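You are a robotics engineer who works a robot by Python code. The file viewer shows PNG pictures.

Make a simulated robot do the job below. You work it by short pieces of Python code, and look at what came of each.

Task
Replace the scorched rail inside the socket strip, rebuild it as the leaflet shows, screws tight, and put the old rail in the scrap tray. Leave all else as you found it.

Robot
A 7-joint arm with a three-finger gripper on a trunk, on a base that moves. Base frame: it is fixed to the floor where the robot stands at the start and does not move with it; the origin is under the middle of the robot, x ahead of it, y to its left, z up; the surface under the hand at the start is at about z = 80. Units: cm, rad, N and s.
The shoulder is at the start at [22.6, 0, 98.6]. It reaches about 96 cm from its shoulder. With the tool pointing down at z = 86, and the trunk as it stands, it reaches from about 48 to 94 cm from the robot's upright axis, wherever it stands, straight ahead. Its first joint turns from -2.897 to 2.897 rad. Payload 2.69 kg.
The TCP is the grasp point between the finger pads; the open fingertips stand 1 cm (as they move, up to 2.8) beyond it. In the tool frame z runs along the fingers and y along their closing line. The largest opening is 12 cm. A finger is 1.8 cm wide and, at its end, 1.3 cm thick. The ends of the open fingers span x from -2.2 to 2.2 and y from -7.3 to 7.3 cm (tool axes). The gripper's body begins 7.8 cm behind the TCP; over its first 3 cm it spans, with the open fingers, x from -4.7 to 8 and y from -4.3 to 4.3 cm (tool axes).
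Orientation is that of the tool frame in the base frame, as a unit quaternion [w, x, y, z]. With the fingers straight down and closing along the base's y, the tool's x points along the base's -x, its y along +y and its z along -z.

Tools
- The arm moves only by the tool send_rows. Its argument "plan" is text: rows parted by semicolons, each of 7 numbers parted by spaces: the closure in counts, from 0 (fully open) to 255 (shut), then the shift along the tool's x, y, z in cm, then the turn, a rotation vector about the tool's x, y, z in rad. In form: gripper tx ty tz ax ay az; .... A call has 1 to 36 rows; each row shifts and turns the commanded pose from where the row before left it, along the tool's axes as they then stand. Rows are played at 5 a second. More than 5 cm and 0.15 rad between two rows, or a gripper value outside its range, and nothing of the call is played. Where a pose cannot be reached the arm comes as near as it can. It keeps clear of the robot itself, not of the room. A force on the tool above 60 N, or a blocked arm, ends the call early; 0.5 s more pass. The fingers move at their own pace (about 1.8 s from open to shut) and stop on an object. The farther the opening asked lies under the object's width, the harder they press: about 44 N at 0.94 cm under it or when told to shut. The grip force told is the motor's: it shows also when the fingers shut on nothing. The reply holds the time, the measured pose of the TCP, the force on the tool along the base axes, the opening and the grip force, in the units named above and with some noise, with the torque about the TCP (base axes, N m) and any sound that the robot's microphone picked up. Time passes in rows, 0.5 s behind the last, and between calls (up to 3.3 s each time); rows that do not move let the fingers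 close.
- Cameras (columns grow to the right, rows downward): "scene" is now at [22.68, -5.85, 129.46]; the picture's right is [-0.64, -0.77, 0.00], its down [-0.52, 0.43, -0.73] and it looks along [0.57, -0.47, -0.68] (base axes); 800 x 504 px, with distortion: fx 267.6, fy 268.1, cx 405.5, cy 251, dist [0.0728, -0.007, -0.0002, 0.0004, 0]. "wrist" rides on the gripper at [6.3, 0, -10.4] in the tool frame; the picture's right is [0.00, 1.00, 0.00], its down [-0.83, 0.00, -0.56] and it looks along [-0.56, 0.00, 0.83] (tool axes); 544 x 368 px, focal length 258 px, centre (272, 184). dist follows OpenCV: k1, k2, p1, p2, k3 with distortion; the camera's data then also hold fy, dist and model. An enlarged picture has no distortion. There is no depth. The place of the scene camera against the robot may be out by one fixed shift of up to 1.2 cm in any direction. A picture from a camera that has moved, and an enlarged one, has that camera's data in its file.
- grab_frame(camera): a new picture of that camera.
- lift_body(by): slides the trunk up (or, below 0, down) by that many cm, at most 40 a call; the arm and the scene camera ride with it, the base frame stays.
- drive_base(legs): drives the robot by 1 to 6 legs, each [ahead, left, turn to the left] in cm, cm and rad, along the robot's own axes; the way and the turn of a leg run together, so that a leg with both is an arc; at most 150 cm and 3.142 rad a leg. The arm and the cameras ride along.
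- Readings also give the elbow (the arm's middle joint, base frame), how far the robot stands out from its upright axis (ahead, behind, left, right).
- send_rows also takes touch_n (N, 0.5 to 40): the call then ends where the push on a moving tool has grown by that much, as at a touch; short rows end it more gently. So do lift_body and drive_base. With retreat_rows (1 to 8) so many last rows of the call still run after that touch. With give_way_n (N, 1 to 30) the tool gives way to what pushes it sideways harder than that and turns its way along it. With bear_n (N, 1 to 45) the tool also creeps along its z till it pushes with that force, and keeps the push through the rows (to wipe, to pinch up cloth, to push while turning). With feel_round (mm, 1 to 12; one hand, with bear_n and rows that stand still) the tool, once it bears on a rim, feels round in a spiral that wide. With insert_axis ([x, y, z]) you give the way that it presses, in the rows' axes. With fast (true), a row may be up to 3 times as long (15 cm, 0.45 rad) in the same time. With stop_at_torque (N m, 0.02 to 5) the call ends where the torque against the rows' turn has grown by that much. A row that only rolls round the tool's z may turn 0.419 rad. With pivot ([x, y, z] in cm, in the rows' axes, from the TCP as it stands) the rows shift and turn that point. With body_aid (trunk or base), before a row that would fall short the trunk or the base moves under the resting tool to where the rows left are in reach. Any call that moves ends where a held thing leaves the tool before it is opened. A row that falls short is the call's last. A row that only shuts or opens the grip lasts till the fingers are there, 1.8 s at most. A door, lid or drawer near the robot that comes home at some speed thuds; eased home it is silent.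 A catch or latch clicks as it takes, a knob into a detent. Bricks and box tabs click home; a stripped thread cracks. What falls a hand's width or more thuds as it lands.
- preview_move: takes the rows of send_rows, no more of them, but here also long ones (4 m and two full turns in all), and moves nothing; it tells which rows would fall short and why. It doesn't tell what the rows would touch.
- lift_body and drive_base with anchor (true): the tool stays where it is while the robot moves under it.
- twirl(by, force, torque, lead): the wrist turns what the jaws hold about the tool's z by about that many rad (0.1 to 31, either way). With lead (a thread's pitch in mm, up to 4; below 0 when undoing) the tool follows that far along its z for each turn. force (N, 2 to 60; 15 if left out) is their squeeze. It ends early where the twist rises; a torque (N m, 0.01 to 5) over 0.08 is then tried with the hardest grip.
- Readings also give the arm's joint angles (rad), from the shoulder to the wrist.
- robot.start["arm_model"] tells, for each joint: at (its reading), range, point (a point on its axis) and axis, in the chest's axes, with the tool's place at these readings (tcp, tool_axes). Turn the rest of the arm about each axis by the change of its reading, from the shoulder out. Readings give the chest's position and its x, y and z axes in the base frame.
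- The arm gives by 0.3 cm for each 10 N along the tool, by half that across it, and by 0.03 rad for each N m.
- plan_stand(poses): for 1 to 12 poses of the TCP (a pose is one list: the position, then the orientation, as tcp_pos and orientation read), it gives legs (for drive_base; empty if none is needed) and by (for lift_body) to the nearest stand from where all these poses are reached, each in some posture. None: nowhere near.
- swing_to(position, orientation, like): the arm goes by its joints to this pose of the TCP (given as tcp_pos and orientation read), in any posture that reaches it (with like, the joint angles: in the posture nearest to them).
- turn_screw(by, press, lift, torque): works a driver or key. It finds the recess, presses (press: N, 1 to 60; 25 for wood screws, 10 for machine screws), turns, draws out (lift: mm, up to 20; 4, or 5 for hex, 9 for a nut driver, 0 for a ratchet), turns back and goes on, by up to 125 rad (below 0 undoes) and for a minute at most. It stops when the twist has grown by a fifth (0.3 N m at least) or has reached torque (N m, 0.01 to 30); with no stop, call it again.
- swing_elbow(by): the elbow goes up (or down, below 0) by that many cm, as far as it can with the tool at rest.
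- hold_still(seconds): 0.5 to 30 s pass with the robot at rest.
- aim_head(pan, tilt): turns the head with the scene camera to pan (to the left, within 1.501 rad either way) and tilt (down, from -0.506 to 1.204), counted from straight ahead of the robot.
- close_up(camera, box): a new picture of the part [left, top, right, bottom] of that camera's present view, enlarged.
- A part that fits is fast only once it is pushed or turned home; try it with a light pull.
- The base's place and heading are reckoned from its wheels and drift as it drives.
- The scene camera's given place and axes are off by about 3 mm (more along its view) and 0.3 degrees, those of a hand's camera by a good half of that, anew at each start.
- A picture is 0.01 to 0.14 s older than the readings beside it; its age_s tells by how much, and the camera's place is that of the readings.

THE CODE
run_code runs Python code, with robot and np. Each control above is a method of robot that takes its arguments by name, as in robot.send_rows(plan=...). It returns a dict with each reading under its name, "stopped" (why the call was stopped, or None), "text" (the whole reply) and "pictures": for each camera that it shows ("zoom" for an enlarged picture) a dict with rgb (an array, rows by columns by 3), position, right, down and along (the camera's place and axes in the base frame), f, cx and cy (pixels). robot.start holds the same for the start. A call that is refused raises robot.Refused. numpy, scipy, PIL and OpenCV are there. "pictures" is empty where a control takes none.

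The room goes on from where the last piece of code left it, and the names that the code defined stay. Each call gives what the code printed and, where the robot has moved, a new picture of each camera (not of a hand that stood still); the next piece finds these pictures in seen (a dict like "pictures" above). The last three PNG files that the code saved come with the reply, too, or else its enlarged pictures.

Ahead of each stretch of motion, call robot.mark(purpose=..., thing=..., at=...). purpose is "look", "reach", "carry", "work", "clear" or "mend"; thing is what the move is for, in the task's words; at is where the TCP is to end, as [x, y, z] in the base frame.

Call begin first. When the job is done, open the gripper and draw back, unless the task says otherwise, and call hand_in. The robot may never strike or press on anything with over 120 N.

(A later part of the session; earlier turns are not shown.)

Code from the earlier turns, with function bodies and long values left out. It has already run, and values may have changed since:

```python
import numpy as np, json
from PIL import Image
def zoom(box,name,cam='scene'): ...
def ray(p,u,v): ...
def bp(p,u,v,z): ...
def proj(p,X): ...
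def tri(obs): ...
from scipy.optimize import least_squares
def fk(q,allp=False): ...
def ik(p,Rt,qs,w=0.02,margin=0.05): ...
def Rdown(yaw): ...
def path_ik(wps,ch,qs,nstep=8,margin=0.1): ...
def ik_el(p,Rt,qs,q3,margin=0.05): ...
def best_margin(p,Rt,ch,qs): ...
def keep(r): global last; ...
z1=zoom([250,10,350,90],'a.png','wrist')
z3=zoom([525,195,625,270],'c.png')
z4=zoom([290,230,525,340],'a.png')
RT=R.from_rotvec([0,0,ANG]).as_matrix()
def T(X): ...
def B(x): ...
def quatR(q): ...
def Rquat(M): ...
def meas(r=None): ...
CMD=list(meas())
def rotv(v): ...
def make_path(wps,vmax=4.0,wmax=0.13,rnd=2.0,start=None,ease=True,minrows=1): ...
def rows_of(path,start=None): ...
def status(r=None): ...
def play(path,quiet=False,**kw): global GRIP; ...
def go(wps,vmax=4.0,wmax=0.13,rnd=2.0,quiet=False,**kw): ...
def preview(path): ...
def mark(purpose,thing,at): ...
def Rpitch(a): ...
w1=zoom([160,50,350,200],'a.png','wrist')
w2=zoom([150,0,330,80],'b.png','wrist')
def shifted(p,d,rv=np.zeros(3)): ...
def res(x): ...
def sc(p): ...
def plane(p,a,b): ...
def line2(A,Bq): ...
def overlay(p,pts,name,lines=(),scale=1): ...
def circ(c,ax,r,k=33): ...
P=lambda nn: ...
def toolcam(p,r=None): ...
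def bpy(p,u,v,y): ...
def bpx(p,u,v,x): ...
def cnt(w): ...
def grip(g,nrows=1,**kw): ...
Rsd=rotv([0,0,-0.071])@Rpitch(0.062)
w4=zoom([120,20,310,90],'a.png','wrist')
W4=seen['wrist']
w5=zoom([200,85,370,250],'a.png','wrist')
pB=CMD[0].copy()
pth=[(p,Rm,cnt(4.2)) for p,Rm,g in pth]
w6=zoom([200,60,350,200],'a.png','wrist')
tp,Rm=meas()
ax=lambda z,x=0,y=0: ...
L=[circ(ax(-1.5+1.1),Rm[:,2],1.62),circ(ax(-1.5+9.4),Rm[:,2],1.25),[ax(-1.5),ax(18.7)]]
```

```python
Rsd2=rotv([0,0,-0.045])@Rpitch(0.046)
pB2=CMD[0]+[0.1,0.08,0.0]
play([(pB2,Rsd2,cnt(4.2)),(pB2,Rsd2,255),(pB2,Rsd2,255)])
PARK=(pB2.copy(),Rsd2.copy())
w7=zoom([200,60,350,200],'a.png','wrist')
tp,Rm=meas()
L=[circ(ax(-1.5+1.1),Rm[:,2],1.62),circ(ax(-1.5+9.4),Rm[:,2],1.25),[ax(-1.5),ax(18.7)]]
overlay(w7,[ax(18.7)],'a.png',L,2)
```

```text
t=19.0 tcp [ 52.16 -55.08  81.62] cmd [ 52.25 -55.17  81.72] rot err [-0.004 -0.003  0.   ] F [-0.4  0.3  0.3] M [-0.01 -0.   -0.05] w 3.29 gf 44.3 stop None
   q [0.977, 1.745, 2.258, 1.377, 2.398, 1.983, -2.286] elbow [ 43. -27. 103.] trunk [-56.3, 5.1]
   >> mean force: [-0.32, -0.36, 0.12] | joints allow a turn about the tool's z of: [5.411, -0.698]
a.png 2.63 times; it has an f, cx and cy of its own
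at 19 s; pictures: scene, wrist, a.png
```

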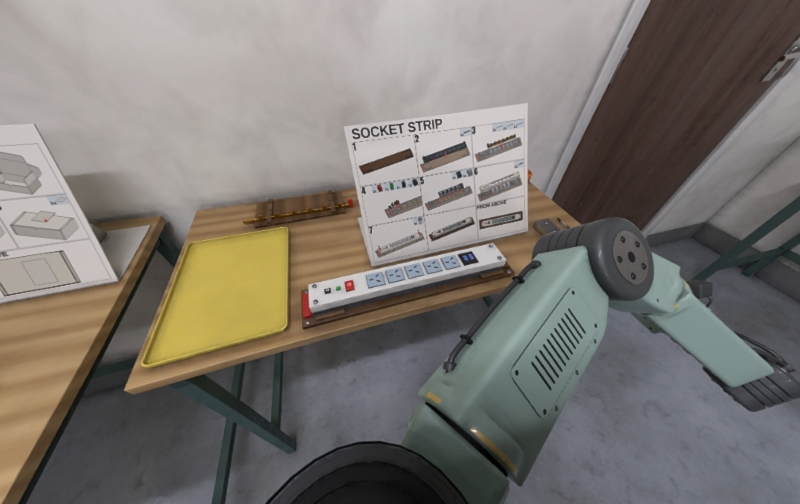

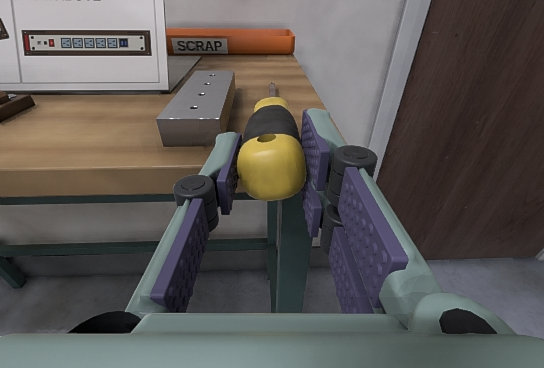

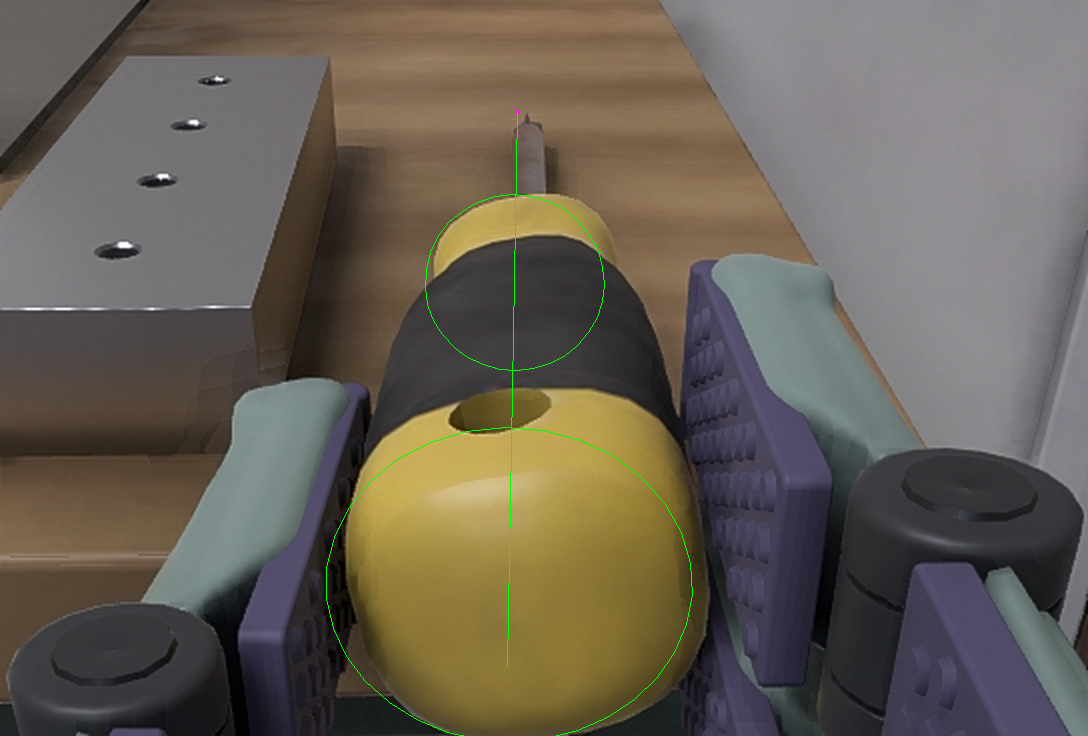

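```python
SCR={k:T(bp(sc(z4),u,v,84.2)) for k,(u,v) in dict(BL=(81,256),FL=(86,309),BR=(685,119),FR=(714,159)).items()}
print(SCR)
TIP=np.array([0,0,18.7])
def simq(pth,q=None,every=1,dz=0):
    ch=T(last['chest position'])+[0,0,dz];Rc=RT.T@np.array(last['chest axes']).T
    q=np.array(last['joint angles']) if q is None else q
    for i,(p,Rm,g) in enumerate(pth):
        q,e,ea=ik(Rc.T@(p-ch),Rc.T@Rm,q,w=0.01,margin=0.03)
        if i%every==0 or i==len(pth)-1: print(p.round(1),'tip',(p+Rm@TIP).round(1),q.round(2),round(e,2),round(ea,3),(Rc@fk(q,True)[2][3]+ch).round(0))
    return q
goal=SCR['FR']+[0,0,18.7+1.8]
wps=[(CMD[0]+[0.3,0,3],None),((54,-52,95),rotv([0,0,-0.1])@Rpitch(0.45)),((57.5,-42,105),rotv([0,0,-0.6])@Rpitch(1.2)),(goal+[0,-2,1.5],Rdown(2.0)),(goal,Rdown(1.9))]
pth=make_path(wps,rnd=4);print(len(pth))
q=simq(pth)
preview(pth)
print('left screws')
simq([(SCR['FL']+[0,0,21],Rdown(1.9),255),(SCR['BL']+[0,0,21],Rdown(1.9),255)],q)
```

```text
{'BL': array([63.954,  8.807, 84.2  ]), 'FL': array([60.08 ,  8.775, 84.2  ]), 'BR': array([ 63.796, -31.066,  84.2  ]), 'FR': array([ 59.959, -31.025,  84.2  ])}
18
[ 52.4 -55.1  83.5] tip [ 71.1 -55.9  82.4] [ 0.96  1.78  2.24  1.4   2.38  1.98 -2.26] 0.0 0.0 [ 43. -27. 104.]
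[ 52.8 -54.5  86.8] tip [ 71.4 -55.5  84.3] [ 0.89  1.86  2.17  1.48  2.33  1.95 -2.22] 0.0 0.0 [ 45. -25. 107.]
[ 53.3 -53.5  90.2] tip [ 71.3 -54.8  85.4] [ 0.79  1.95  2.05  1.57  2.24  1.9  -2.16] 0.0 0.0 [ 47. -23. 110.]
[ 53.8 -52.5  93.4] tip [ 71.  -54.1  86.3] [ 0.7   2.02  1.93  1.62  2.14  1.85 -2.09] 0.0 0.0 [ 48. -20. 113.]
[ 54.3 -51.2  95.7] tip [ 70.5 -53.3  86.6] [ 0.59  2.06  1.82  1.66  2.04  1.79 -1.99] 0.0 0.0 [ 50. -17. 115.]
[ 54.8 -49.8  97.2] tip [ 69.8 -52.6  86.4] [ 0.48  2.09  1.71  1.71  1.96  1.73 -1.88] 0.0 0.0 [ 51. -14. 116.]
[ 55.3 -48.3  98.7] tip [ 68.9 -51.7  86.3] [ 0.38  2.1   1.61  1.73  1.87  1.68 -1.76] 0.0 0.0 [ 52. -11. 116.]
[ 55.8 -46.9 100.1] tip [ 67.8 -50.6  86.3] [ 0.29  2.09  1.51  1.72  1.78  1.65 -1.62] 0.0 0.0 [ 54.  -8. 117.]
[ 56.3 -45.4 101.6] tip [ 66.5 -49.4  86.4] [ 0.22  2.07  1.42  1.7   1.68  1.65 -1.48] 0.0 0.0 [ 55.  -6. 116.]
[ 56.8 -44.  103. ] tip [ 65.1 -48.   86.8] [ 0.17  2.05  1.34  1.65  1.58  1.66 -1.34] 0.0 0.0 [ 55.  -5. 116.]
[ 57.3 -42.5 104.4] tip [ 63.7 -46.4  87.3] [ 0.14  2.03  1.27  1.59  1.49  1.7  -1.2 ] 0.0 0.0 [ 56.  -4. 115.]
[ 57.8 -40.8 105.1] tip [ 62.6 -44.3  87.4] [ 0.11  2.01  1.23  1.55  1.42  1.75 -1.05] 0.0 0.0 [ 56.  -3. 115.]
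[ 58.3 -39.  105.4] tip [ 61.9 -42.   87.3] [ 0.09  1.99  1.2   1.52  1.37  1.8  -0.91] 0.0 0.0 [ 57.  -2. 114.]
[ 58.8 -37.2 105.6] tip [ 61.2 -39.5  87.2] [ 0.07  1.97  1.18  1.48  1.32  1.86 -0.77] 0.0 0.0 [ 57.  -2. 114.]
[ 59.3 -35.5 105.9] tip [ 60.6 -36.8  87.3] [ 0.06  1.96  1.17  1.45  1.28  1.92 -0.63] 0.0 0.0 [ 57.  -1. 113.]
[ 59.7 -33.6 106. ] tip [ 60.1 -34.1  87.3] [ 0.05  1.96  1.17  1.42  1.24  1.98 -0.5 ] 0.0 0.0 [ 57.  -1. 113.]
[ 59.9 -31.9 105.3] tip [ 60.  -32.   86.6] [-0.    1.96  1.18  1.45  1.2   1.98 -0.4 ] 0.0 0.0 [ 58.   1. 113.]
[ 60.  -31.  104.7] tip [ 60. -31.  86.] [-0.03  1.94  1.17  1.49  1.2   1.98 -0.37] 0.0 0.0 [ 58.   2. 113.]
every row is in reach
left screws
[ 60.1   8.8 105.2] tip [60.1  8.8 86.5] [-1.2   1.92  0.95  1.93  0.98  1.98  0.27] 0.0 0.0 [ 39.  34. 113.]
[ 64.    8.8 105.2] tip [64.   8.8 86.5] [-1.12  1.93  1.01  1.82  1.04  1.98  0.34] 0.0 0.0 [ 42.  32. 113.]
at 19 s; pictures: scene, wrist
```

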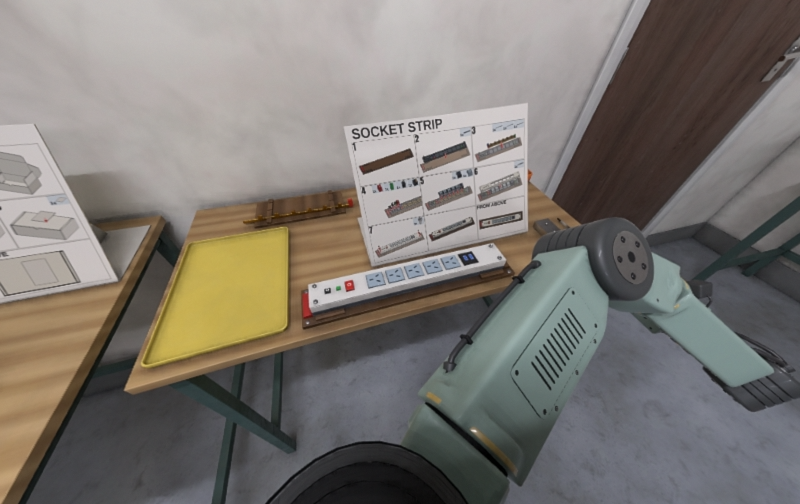

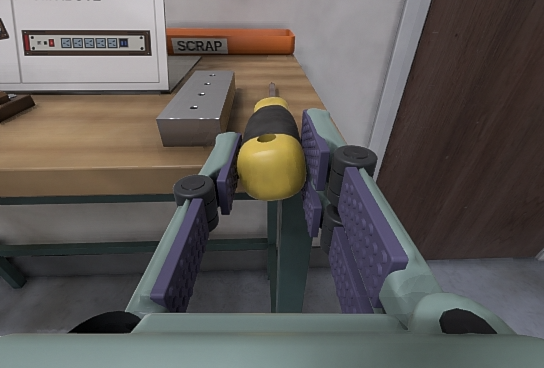

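```python
mark('carry','screwdriver',goal)
r=keep(robot.lift_body(by=4.0));CMD[0]=CMD[0]+[0,0,4.0];status()
wps=[((54,-52.5,95),rotv([0,0,-0.1])@Rpitch(0.45)),((57.5,-42,105),rotv([0,0,-0.6])@Rpitch(1.2)),(goal+[0,-2,1.5],Rdown(2.0)),(goal,Rdown(1.9))]
go(wps,rnd=4)
```

```text
t=20.1 tcp [ 52.2  -55.12  85.62] cmd [ 52.25 -55.17  85.72] rot err [-0.003 -0.002  0.002] F [-0.4  0.3  0.1] M [ 0.03  0.1  -0.03] w 3.29 gf 43.4 stop None
   q [0.979, 1.747, 2.265, 1.377, 2.389, 1.977, -2.292] elbow [ 43. -27. 107.] trunk [-60.3, 1.1]
t=24.0 tcp [ 59.82 -30.91 104.67] cmd [ 59.96 -31.02 104.7 ] rot err [-0.004  0.002 -0.001] F [-0.8  0.1 -1.5] M [ 0.01 -0.02 -0.02] w 3.29 gf 43.9 stop None
   q [-0.063, 1.892, 1.21, 1.585, 1.222, 1.906, -0.391] elbow [ 59.   3. 115.] trunk [-60.3, 1.1]
   >> joints allow a turn about the tool's z of: [3.316, -2.618]
at 24 s; pictures: scene, wrist
```

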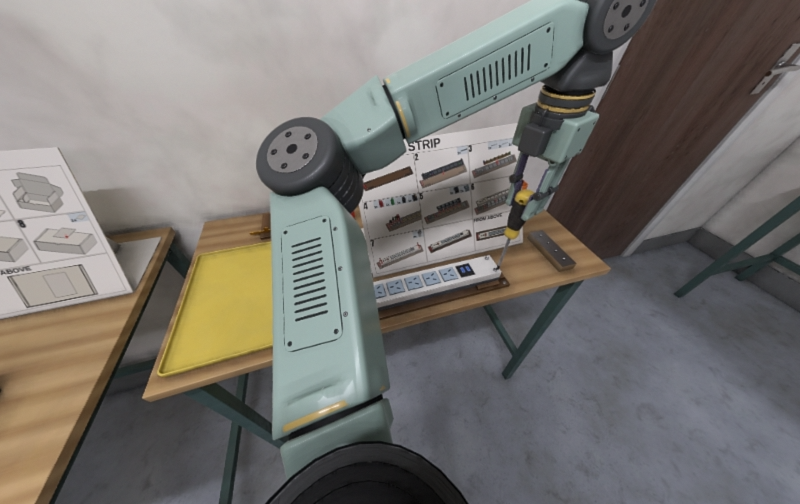

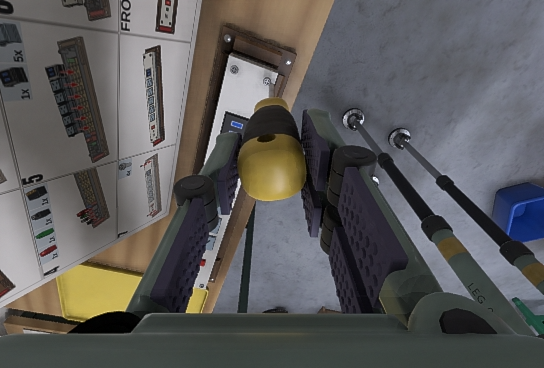

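```python
W5=seen['wrist'];S5=seen['scene']
wa=zoom([222,55,312,115],'a.png','wrist')
sa=zoom([460,225,545,290],'b.png')
tp,Rm=meas()
overlay(wa,[tp+Rm@TIP,SCR['FR'],SCR['BR']],'a.png',[],2)
overlay(sc(sa),[tp+Rm@TIP,SCR['FR'],SCR['BR']],'b.png',[],1)
```

```text
a.png 6.04 times; it has an f, cx and cy of its own
b.png 7.83 times; it has an f, cx and cy of its own
at 24 s; pictures: a.png, b.png
```

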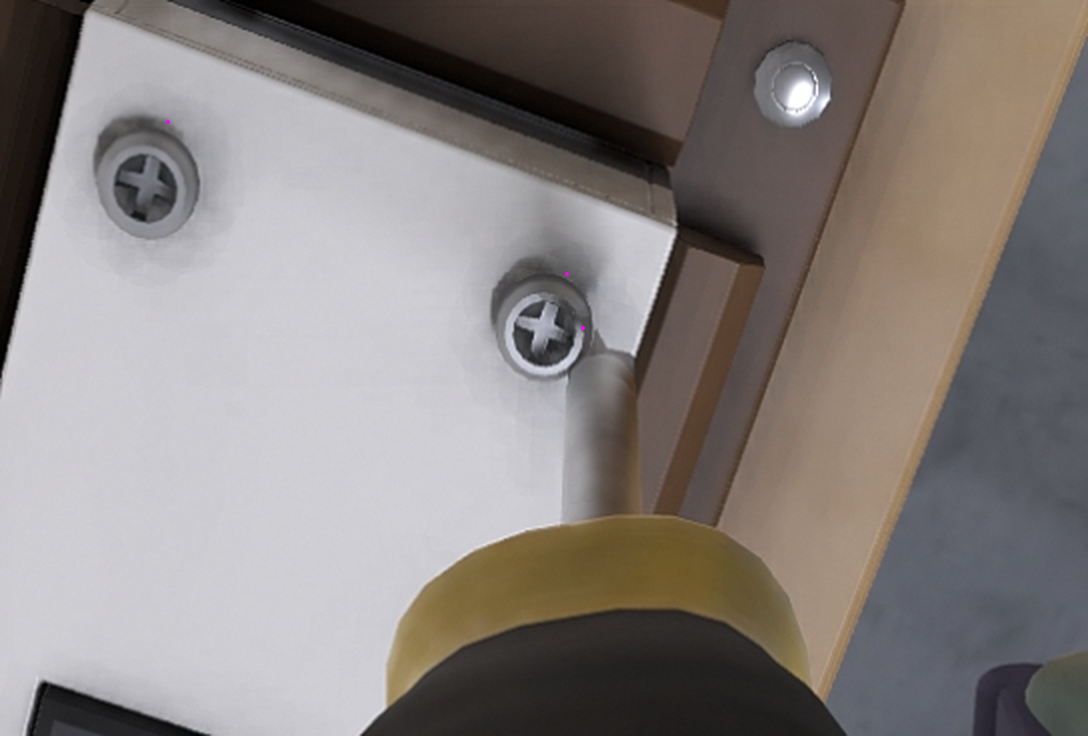

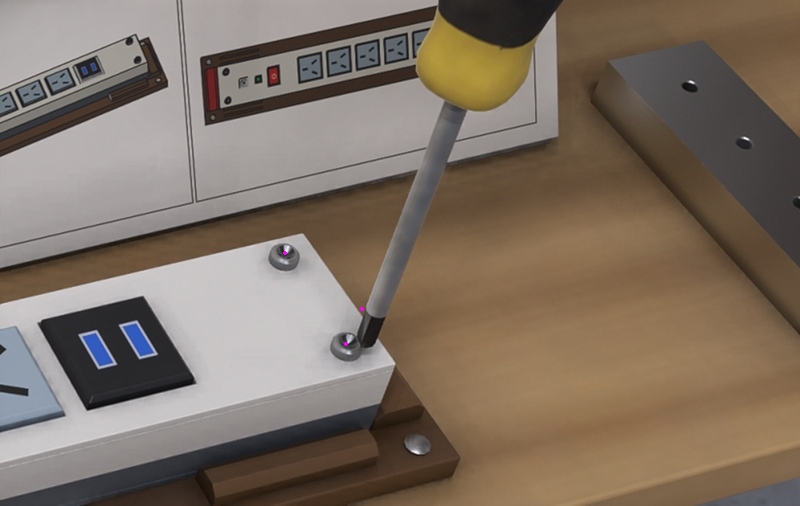

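```python
for i in range(6):
    r=robot.grab_frame(camera='wrist');p=r['pictures']['wrist']
    print(list(r.keys()) if i==0 else '',T(p['position']),T(p['along']),T(p['right']),p['f'])
for i in range(3):
    r=robot.grab_frame(camera='scene');p=r['pictures']['scene']
    print(T(p['position']),T(p['along']),T(p['right']))
print(T(wa['position']),T(W5['position']),wa['f'],wa['cx'],wa['cy'])
tp,Rm=meas();print(tp,tp+Rm@[6.3,0,-10.4],Rm@[-0.556,0,0.831],CMD[0]+CMD[1]@[6.3,0,-10.4],CMD[1]@[-0.556,0,0.831])
q=np.array(last['joint angles']);a,b=fk(q);Rc=RT.T@np.array(last['chest axes']).T;print('fk',Rc@a+T(last['chest position']))
```

```text
['stopped', 'text', 'taken', 'pictures'] [ 61.717 -36.817 114.94 ] [-0.184  0.523 -0.832] [-0.945 -0.327  0.004] 257.5
 [ 61.717 -36.817 114.94 ] [-0.184  0.523 -0.832] [-0.945 -0.327  0.004] 257.5
 [ 61.717 -36.817 114.94 ] [-0.184  0.523 -0.832] [-0.945 -0.327  0.004] 257.5
 [ 61.717 -36.817 114.94 ] [-0.184  0.523 -0.832] [-0.945 -0.327  0.004] 257.5
 [ 61.717 -36.817 114.94 ] [-0.184  0.523 -0.832] [-0.945 -0.327  0.004] 257.5
 [ 61.717 -36.817 114.94 ] [-0.184  0.523 -0.832] [-0.945 -0.327  0.004] 257.5
[ 26.28    1.135 133.03 ] [ 0.668 -0.203 -0.716] [-0.29  -0.957  0.   ]
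[ 26.28    1.135 133.03 ] [ 0.668 -0.203 -0.716] [-0.29  -0.957  0.   ]
[ 26.28    1.135 133.03 ] [ 0.668 -0.203 -0.716] [-0.29  -0.957  0.   ]
[ 61.717 -36.817 114.94 ] [ 61.717 -36.817 114.94 ] 1556.5 302.2 782.4
[ 59.815 -30.906 104.67 ] [ 61.861 -36.833 115.088] [-0.18   0.523 -0.833] [ 61.996 -36.987 115.1  ] [-0.18   0.526 -0.831]
fk [ 59.647 -30.926 104.671]
at 24 s; pictures: none, as the robot has not moved
```

```python
def px2(u,v): return (u+0.5)/2-0.5,(v+0.5)/2-0.5
for nm,a,b in (('FR',(545,333),(346,341)),('BR',(147,187),(285,251)),('shaft end',(601,388),(376,313)),('rivet',(795,87),(417,443)),('corner FR',(677,230),(393,366)),('corner BR',(88,12),(302,234)),('usb',(43,682),(144,297))):
    X,e=tri([(wa,*px2(*a)),(sc(sa),*b)]);X2,e2=tri([(wa,*px2(*a)),(sa,*b)]);print(nm,T(X),e,'| raw',T(X2),e2)
```

```text
FR [ 59.886 -30.668  84.652] [array([ 8.5, -3.7]), array([-5.4, -2.8])] | raw [ 59.833 -30.749  84.783] [array([12.6, -5.5]), array([-7.8, -4. ])]
BR [ 63.662 -30.698  84.703] [array([ 9.2, -3.9]), array([-5.2, -3.1])] | raw [ 63.61  -30.771  84.897] [array([11.8, -5. ]), array([-6.5, -3.9])]
shaft end [ 59.348 -30.802  86.491] [array([11.2, -4.9]), array([-7. , -3.5])] | raw [ 59.296 -30.889  86.633] [array([15.8, -6.9]), array([-9.6, -4.7])]
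rivet [ 58.061 -32.963  81.103] [array([ 9.1, -4.3]), array([-6.3, -2.7])] | raw [ 57.989 -33.05   81.203] [array([14.5, -6.7]), array([-9.8, -4.2])]
corner FR [ 58.978 -31.831  84.132] [array([ 9.4, -4.2]), array([-6.1, -2.9])] | raw [ 58.917 -31.916  84.26 ] [array([14.3, -6.4]), array([-9.1, -4.2])]
corner BR [ 64.529 -31.851  84.25 ] [array([10.6, -4.5]), array([-5.8, -3.5])] | raw [ 64.466 -31.922  84.475] [array([13.4, -5.7]), array([-7.2, -4.3])]
usb [ 63.503 -25.881  84.354] [array([ 9.4, -3.8]), array([-5.5, -4. ])] | raw [ 63.479 -25.935  84.46 ] [array([10.5, -4.3]), array([-6. , -4.4])]
at 24 s; pictures: none, as the robot has not moved
```

```python
OBS=[]  # (name, picture, kind, pose id, u, v, sigma px)
def add(p,kind,pid,pts,x2=False,sig=1.0):
    for nm,(u,v) in pts.items():
        if x2:u,v=px2(u,v)
        OBS.append((nm,p,kind,pid,u,v,sig))
add(z1,'w','W1',dict(rivBL=(403,313),btn=(140,73),cBL=(377,292),sBL=(304,229)),sig=1.5)
add(z4,'s','S1',dict(rivBL=(55,276),btn=(126,270),cBL=(61,252),sBL=(81,255),sFL=(86,308),sBR=(685,118),sFR=(714,158),rivFR=(747,207),cFR=(735,167),cBR=(695,110),cFL=(66,330)),sig=1.2)
add(w1,'w','W2',dict(h1=(185,92),h2=(174,130),h3=(161,174),kFL=(146,71),kFR=(237,71),kNL=(71,268)))
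add(z3,'s','S1',dict(h1=(221,198),h2=(272,247),h3=(325,299),h4=(382,355),kFL=(147,178),kFR=(234,158),kNL=(373,406),kNR=(468,385)),sig=1.5)
add(w5,'w','W4',dict(h1=(205,13),h2=(186,60),h3=(164,116),h4=(135,187)),True)
add(w6,'w','W6',dict(h1=(183,66),h2=(158,113),h3=(128,172),h4=(91,246),kFL=(93,42),kFR=(298,39),kNR=(230,305)),True)
add(w7,'w','W7',dict(h1=(214,80),h2=(188,125),h3=(157,180),h4=(117,250),kFL=(127,57),kFR=(329,57),kNR=(250,307)),True)
add(wa,'w','W5',dict(sFR=(545,333),sBR=(147,187),rivFR=(795,87),cFR=(677,230),cBR=(88,12),usb=(43,682),shaft=(601,388)),True,sig=1.5)
add(sa,'s','S5',dict(sFR=(346,341),sBR=(285,251),rivFR=(417,443),cFR=(393,366),cBR=(302,234),usb=(144,297),h1=(689,86),h2=(743,143),kFL=(609,62),kFR=(703,41),shaft=(376,313)),sig=1.5)
def camR(p): return np.array([p['right'],p['down'],p['along']],float).T
def corr(p,dpos,drot,dw=np.zeros(3),nz=np.zeros(6)):
    M=camR(p);U,_,Vt=np.linalg.svd(M);M=U@Vt
    q=dict(p);q['position']=np.array(p['position'])+M@dpos+dw+nz[:3];M2=rotv(nz[3:])@M@rotv(drot)
    q['right'],q['down'],q['along']=M2.T;return q
CAL=dict(w=np.zeros(6),s=np.zeros(6))
def cal(p,kind): 
    c=CAL[kind]
    return corr(p,c[:3],c[3:]) if kind=='w' else corr(p,np.zeros(3),c[3:],c[:3])
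def BA(extra=None,verbose=True,snoise=(0.06,0.002)):
    global PTS,NZ
    names=sorted({o[0] for o in OBS if len({b[3] for b in OBS if b[0]==o[0]})>1})
    ob=[o for o in OBS if o[0] in names];pids=sorted({o[3] for o in ob})
    X0=[tri([(cal(o[1],o[2]),o[4],o[5]) for o in ob if o[0]==nm])[0] for nm in names]
    kinds={o[3]:o[2] for o in ob}
    def un(x): return x[:6],x[6:12],dict(zip(pids,x[12:12+6*len(pids)].reshape(-1,6))),dict(zip(names,x[12+6*len(pids):].reshape(-1,3)))
    def f(x):
        w,s,nz,X=un(x);o=[];cache={}
        for nm,p,k,pid,u,v,sg in ob:
            if id(p) not in cache: cache[id(p)]=corr(p,w[:3],w[3:],nz=nz[pid]) if k=='w' else corr(p,np.zeros(3),s[3:],s[:3],nz[pid])
            o+=list((proj(cache[id(p)],X[nm])-[u,v])/sg)
        o+=list(w[:3]/0.15)+list(w[3:]/0.003)+list(s[:3]/0.7)+list(s[3:]/0.005)
        for pid in pids:
            a,b=snoise if kinds[pid]=='w' else (0.03,0.0007)
            o+=list(nz[pid][:3]/a)+list(nz[pid][3:]/b)
        if extra: o+=extra({k:T(v) for k,v in X.items()})
        return np.array(o)
    x0=np.r_[CAL['w'],CAL['s'],np.zeros(6*len(pids)),np.ravel(X0)]
    s=least_squares(f,x0,x_scale='jac',loss='soft_l1',f_scale=2.0);w,sx,NZ,X=un(s.x);CAL['w'],CAL['s']=w,sx
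    PTS={k:T(v) for k,v in X.items()}
    if verbose:
        print('wrist',w[:3],w[3:].round(4),'scene',T(sx[:3]),sx[3:].round(4),'rms',np.sqrt(np.mean(s.fun[:2*len(ob)]**2)))
        for k in names:print(' ',k,PTS[k].round(2),end=';')
        print()
        for k in pids:print('  ',k,T(NZ[k][:3]).round(2),NZ[k][3:].round(4))
        bad=[(o[0],o[3],s.fun[2*i:2*i+2].round(1)) for i,o in enumerate(ob) if np.abs(s.fun[2*i:2*i+2]).max()>2.5];print('bad',bad)
def ex(X):
    o=[(X[a][2]-X[b][2])/0.03 for a,b in (('cBL','cFR'),('cBL','cBR'),('sBL','sFR'),('sBL','sBR'),('rivBL','rivFR'),('h1','h4'),('kFL','kNL'),('kFL','kFR'),('kFL','h1'))]
    return o
BA(ex)
print(PTS['shaft']-PTS['sFR'])
```

```text
wrist [ 0.089 -0.096 -0.086] [0.001 0.001 0.001] scene [ 0.749 -0.254 -0.664] [-0.001 -0.    -0.001] rms 0.3749022306054075
  btn [61.89  6.48 84.72];  cBL [64.68 10.08 84.26];  cBR [ 64.59 -31.96  84.28];  cFR [ 59.03 -31.93  84.25];  h1 [ 68.8  -50.2   82.08];  h2 [ 65.77 -50.18  82.09];  h3 [ 62.78 -50.17  82.08];  h4 [ 59.76 -50.17  82.08];  kFL [ 70.71 -48.22  82.08];  kFR [ 70.73 -52.21  82.07];  kNL [ 57.8  -48.21  82.07];  kNR [ 57.76 -52.17  82.05];  rivBL [65.6  11.18 81.14];  rivFR [ 58.1  -33.07  81.15];  sBL [63.77  8.85 84.69];  sBR [ 63.72 -30.8   84.7 ];  sFR [ 59.93 -30.77  84.69];  shaft [ 59.41 -30.9   86.54];  usb [ 63.57 -25.97  84.34];
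   S1 [ 0. -0. -0.] [ 0.  0. -0.]
   S5 [ 0. -0.  0.] [-0.  0.  0.]
   W1 [-0.01  0.01  0.  ] [0. 0. 0.]
   W2 [ 0.02 -0.01  0.  ] [-0.    -0.    -0.001]
   W4 [-0.   -0.03 -0.02] [-0.     0.    -0.001]
   W5 [-0.01 -0.02  0.01] [-0.     0.001 -0.   ]
   W6 [0.01 0.02 0.02] [ 0.  0. -0.]
   W7 [-0.02  0.03 -0.01] [ 0.    -0.     0.001]
bad []
[-0.522 -0.123  1.849]
at 24 s; pictures: none, as the robot has not moved
```

```python
def zw(box,name=None):
    z=robot.close_up(camera='wrist',box=box)['pictures']['zoom'];
    if name: Image.fromarray(z['rgb']).resize((z['rgb'].shape[1]*2,z['rgb'].shape[0]*2),Image.LANCZOS).save(name)
    return z
def zs(box,name=None):
    z=robot.close_up(camera='scene',box=box)['pictures']['zoom'];
    if name: Image.fromarray(z['rgb']).save(name)
    return z
cw=lambda p:cal(p,'w'); cs=lambda p:cal(p,'s')
def around(kind,X,w,h=None):
    p=robot.grab_frame(camera='wrist' if kind=='w' else 'scene')['pictures']['wrist' if kind=='w' else 'scene']
    u,v=proj(cal(p,kind),B(X));h=h or w*(368/544 if kind=='w' else 504/800);Wd,Ht=(544,368) if kind=='w' else (800,504)
    u=np.clip(u,w/2,Wd-w/2);v=np.clip(v,h/2,Ht-h/2)
    return [int(u-w/2),int(v-h/2),int(u+w/2),int(v+h/2)]
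o,dd=ray(cs(sa),367,346);o,dd=T(o),T(dd);sft=PTS['shaft'];s_=((sft-o)[:2]@dd[:2])/(dd[:2]@dd[:2]);tipw=o+s_*dd;print('tip',tipw)
tipw=np.array([sft[0]-0.02,sft[1],tipw[2]])
TIP=CMD[1].T@(tipw-CMD[0]);print('TIP in tool (cmd)',TIP)
SCR=dict(FR=PTS['sFR'].copy(),BR=PTS['sBR'].copy(),BL=PTS['sBL'].copy());SCR['FL']=SCR['BL']+SCR['FR']-SCR['BR']
def over(k,h,Rm): return SCR[k]+[0,0,h]-Rm@TIP
mark('reach','screw',over('FR',0.55,CMD[1]))
go([(over('FR',0.55,CMD[1]),None)],vmax=0.4)
def look_tip(k):
    global wa,sa
    wa=zw(around('w',SCR[k],88),'a.png');sa=zs(around('s',SCR[k]+[0,0,1],70),'b.png')
    tp=CMD[0]+CMD[1]@TIP
    overlay(cw(wa),[SCR[k],tp],'a.png',[circ(SCR[k],[0,0,1],0.33)],2)
    overlay(cs(sa),[SCR[k],tp],'b.png',[],1)
look_tip('FR')
```

```text
tip [ 59.326 -30.981  85.083]
TIP in tool (cmd) [-0.306  0.497 19.617]
t=24.9 tcp [ 60.37 -30.82 104.75] cmd [ 60.5  -30.9  104.86] rot err [-0.004  0.002  0.   ] F [-0.2  0.3 -0.8] M [-0.01 -0.04 -0.04] w 3.29 gf 43.9 stop None
   q [-0.065, 1.894, 1.211, 1.569, 1.225, 1.909, -0.375] elbow [ 59.   3. 115.] trunk [-60.3, 1.1]
   >> joints allow a turn about the tool's z of: [3.316, -2.618]
at 25 s; pictures: scene, wrist, a.png, b.png
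```

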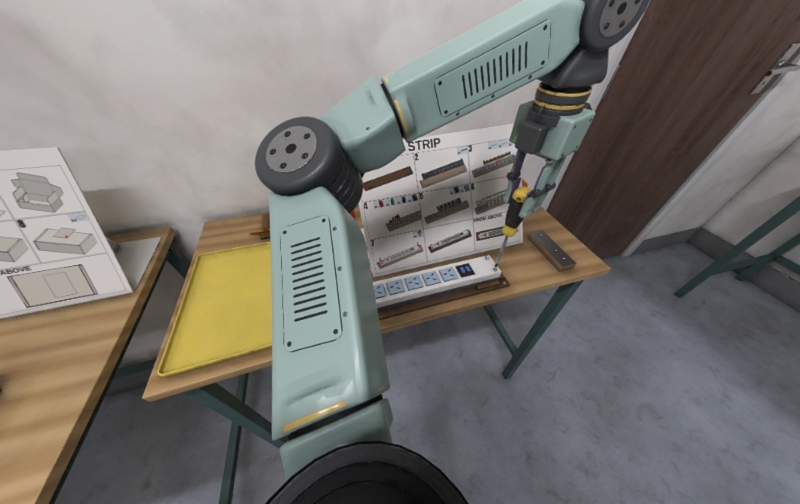

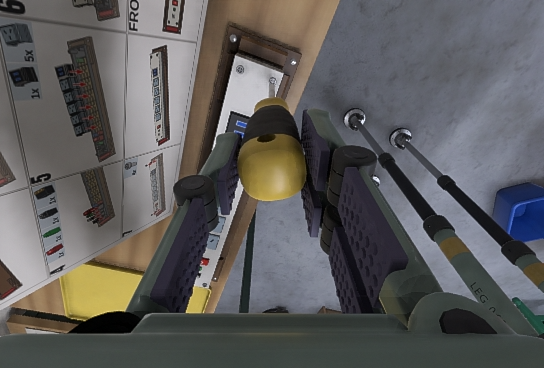

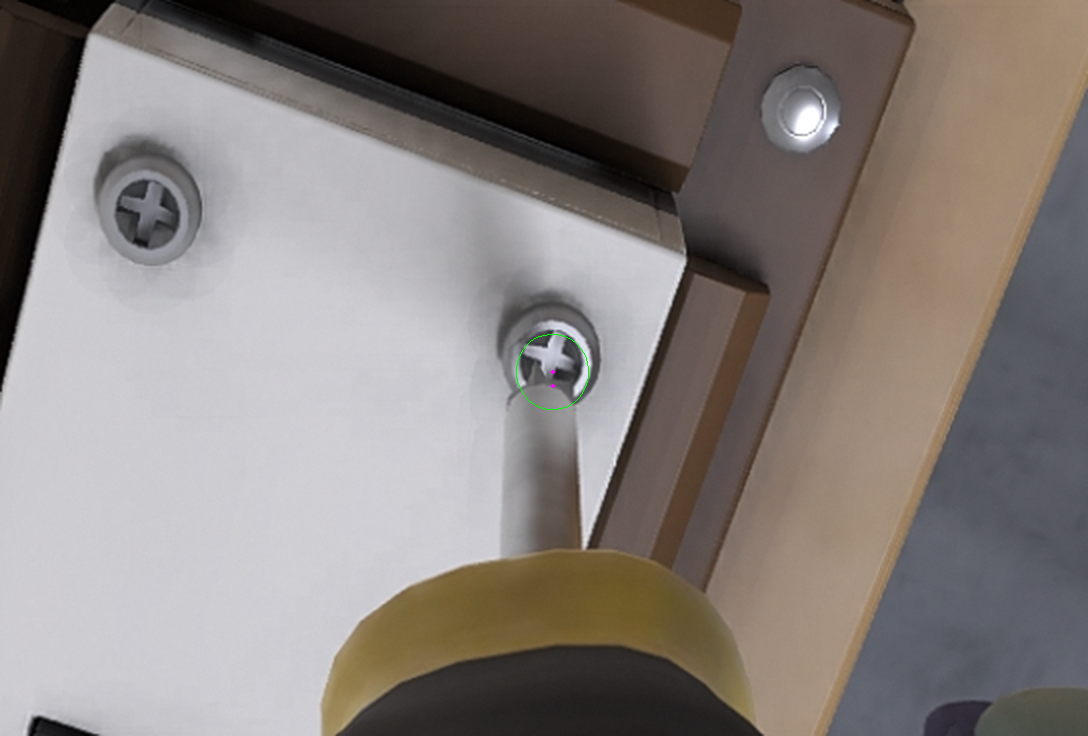

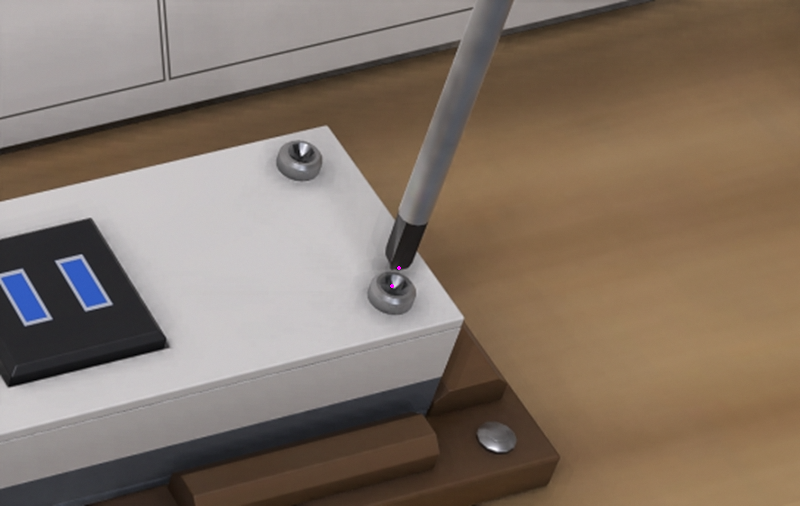

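```python
mark('work','screw',CMD[0])
r=keep(robot.turn_screw(by=-19,press=14,lift=4));print(r['text']);CMD[0],CMD[1]=meas();status()
print(CMD[0]+CMD[1]@TIP,CMD[1][:,2])
look_tip('FR')
```

```text
time_s: 86.5
tcp_pos: [44.17, -51.06, 104.75]
orientation: [-0.001, 0.993, 0.121, 0.01]
wrist_force: [0.5, -0.4, -1.0]
torque: [0.01, 0.0, 0.01]
gripper_width: 3.29
grip_force: 44.0
joint angles: [-0.14, 2.18, 1.47, 1.588, 0.977, 1.653, -2.128]
elbow: [51.98, -16.44, 123.78]
trunk travel left (down, up): [-60.4, 0.9]
robot x, y, heading: [3.3, 2.65, -0.382]
stands out: [65.3, 30.6, 30.6, 39.7]
chest position: [15.07, -2.13, 102.75]
chest axes: [[0.928, -0.3726, 0.0], [0.3726, 0.928, 0.0], [0.0, 0.0, 1.0]]
head pan, tilt: [-0.302, 0.798]
turned: -15.324
t=86.5 tcp [ 60.23 -30.51 104.75] cmd [ 60.23 -30.51 104.75] rot err [0. 0. 0.] F [ 0.6 -0.2 -1. ] M [0.01 0.   0.01] w 3.29 gf 44.0 stop None
   q [-0.14, 2.18, 1.47, 1.588, 0.977, 1.653, -2.128] elbow [ 54.   4. 124.] trunk [-60.4, 0.9]
   >> turned: -15.324
[ 60.595 -30.868  85.131] [ 0.016  0.012 -1.   ]
at 87 s; pictures: scene, wrist, a.png, b.png
```

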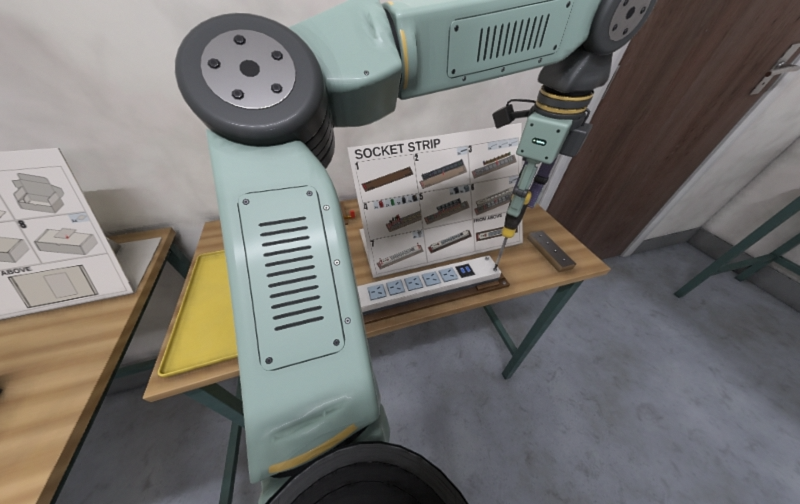

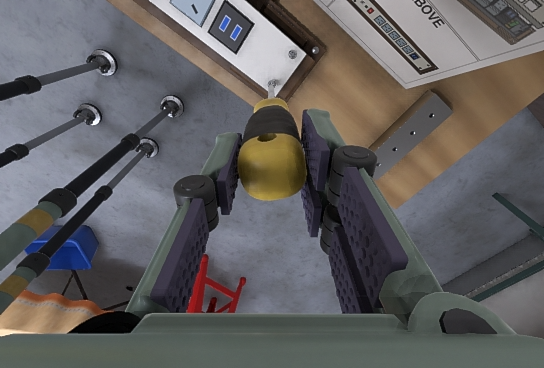

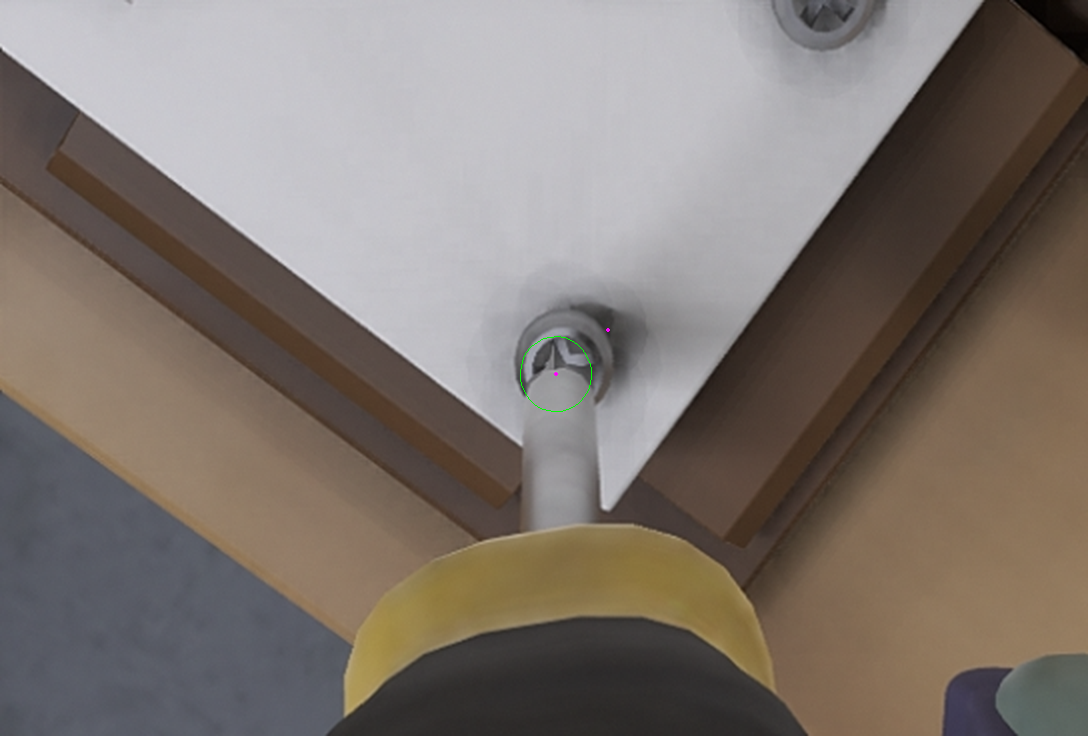

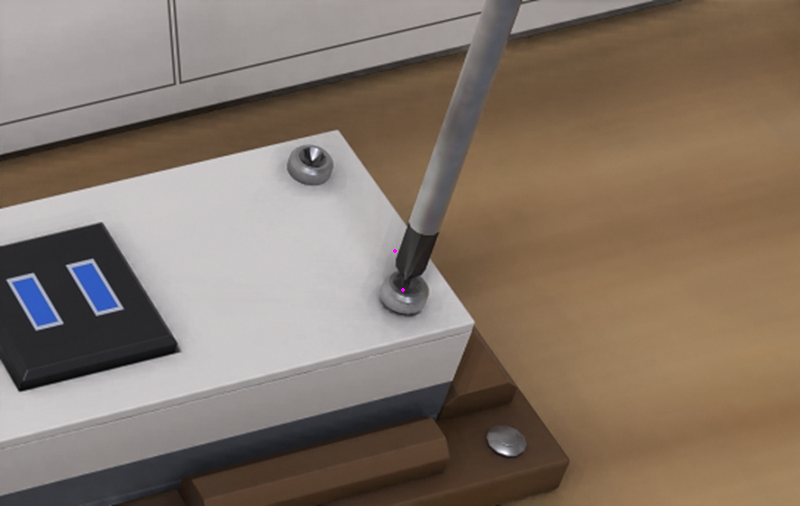

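```python
w5c=cw(W5);TIPC=camR(w5c).T@(B(tipw)-w5c['position'])
def tip_now(p): c=cw(p);return T(c['position']+camR(c)@TIPC)
print('tip by camera',tip_now(wa))
def look_tip(k):
    global wa,sa
    wa=zw(around('w',SCR[k],88),'a.png');sa=zs(around('s',SCR[k]+[0,0,1],70),'b.png')
    tp=tip_now(wa);print('tip-screw',tp-SCR[k])
    overlay(cw(wa),[SCR[k],tp,tp*[1,1,0]+[0,0,SCR[k][2]]],'a.png',[circ(SCR[k],[0,0,1],0.33)],2)
    overlay(cs(sa),[SCR[k],tp],'b.png',[],1)
dlt=SCR['BR']-SCR['FR']
tgt=CMD[0]+dlt+[0,0,0.15]
mark('reach','screw',tgt)
go([(CMD[0]+[0,0,1.0],None),(CMD[0]+dlt+[0,0,1.0],None),(tgt,None)],vmax=1.2,rnd=0.5)
look_tip('BR')
```

```text
tip by camera [ 60.296 -30.668  85.271]
t=88.0 tcp [ 64.17 -30.66 104.77] cmd [ 64.01 -30.54 104.91] rot err [-0.001  0.002  0.   ] F [-0.8  0.1 -1.4] M [-0.01 -0.03 -0.06] w 3.29 gf 43.4 stop None
   q [-0.091, 2.04, 1.389, 1.468, 1.129, 1.787, -2.091] elbow [ 57.   3. 119.] trunk [-60.4, 0.9]
   >> joints allow a turn about the tool's z of: [5.061, -0.873]
tip-screw [ 0.351 -0.007  0.741]
at 88 s; pictures: scene, wrist, a.png, b.png
```

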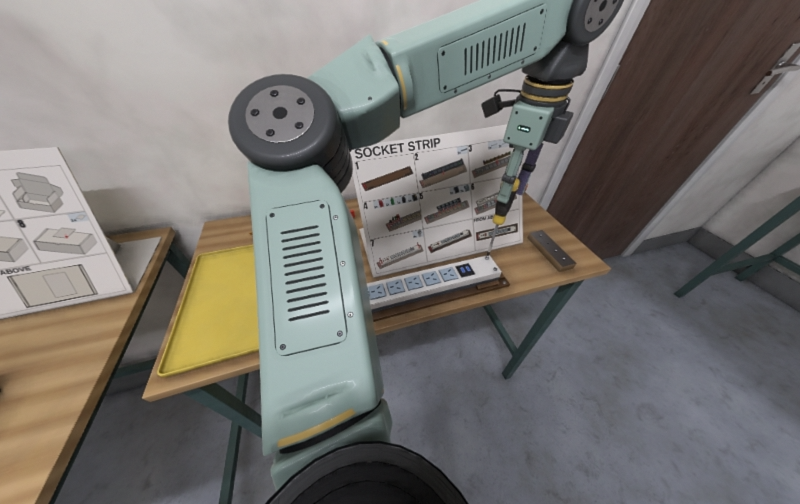

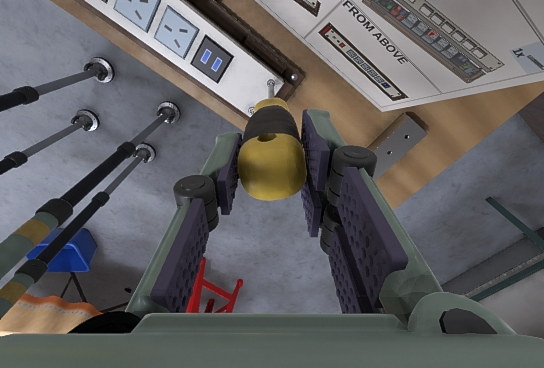

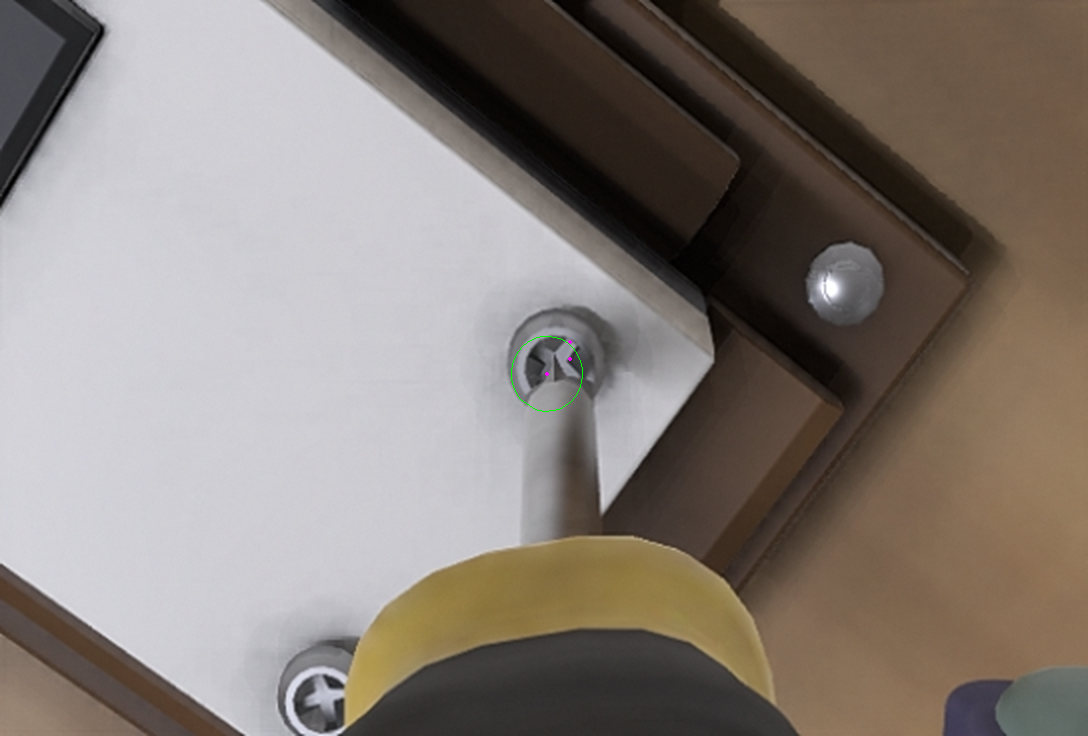

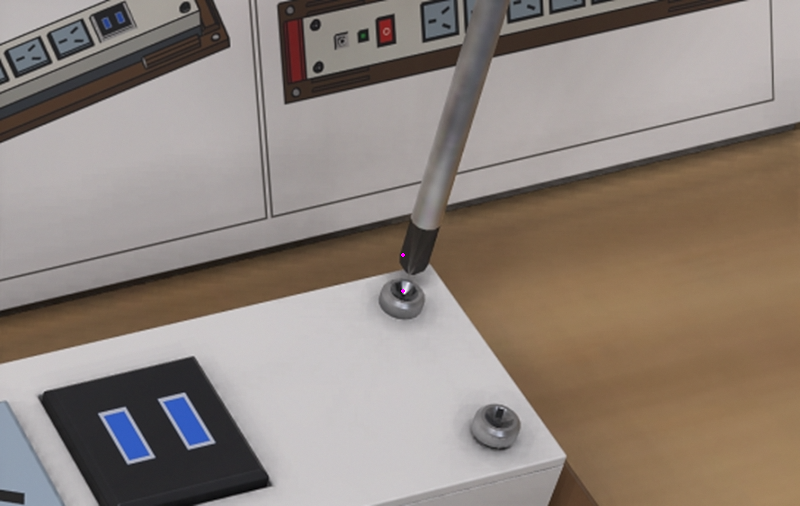

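```python
c=cw(wa);Xt=bp(c,*px2(559,378),85.19);TIPC=camR(c).T@(Xt-c['position']);print(TIPC,'tip in tool',CMD[1].T@(T(Xt)-CMD[0]))
add(wa,'w','W8',dict(sBR=(556,364),cBR=(714,360),usb=(103,32)),True,sig=1.5)
mark('work','screw',CMD[0])
r=keep(robot.turn_screw(by=-13,press=14,lift=4));CMD[0],CMD[1]=meas();status()
print(CMD[1][:,2])
look_tip('BR')
```

```text
[ -0.092 -11.094  28.794] tip in tool [-0.721  0.139 19.708]
t=142.3 tcp [ 63.61 -30.75 104.73] cmd [ 63.61 -30.75 104.73] rot err [0. 0. 0.] F [-1.1 -0.8 -0.3] M [ 0.   -0.01  0.01] w 3.29 gf 43.9 stop None
   q [-0.106, 2.18, 1.536, 1.491, 0.998, 1.662, -2.335] elbow [ 54.   4. 123.] trunk [-60.5, 0.8]
   >> turned: -1.937
[ 0.031  0.019 -0.999]
tip-screw [0.292 0.195 0.156]
at 142 s; pictures: scene, wrist, a.png, b.png
```

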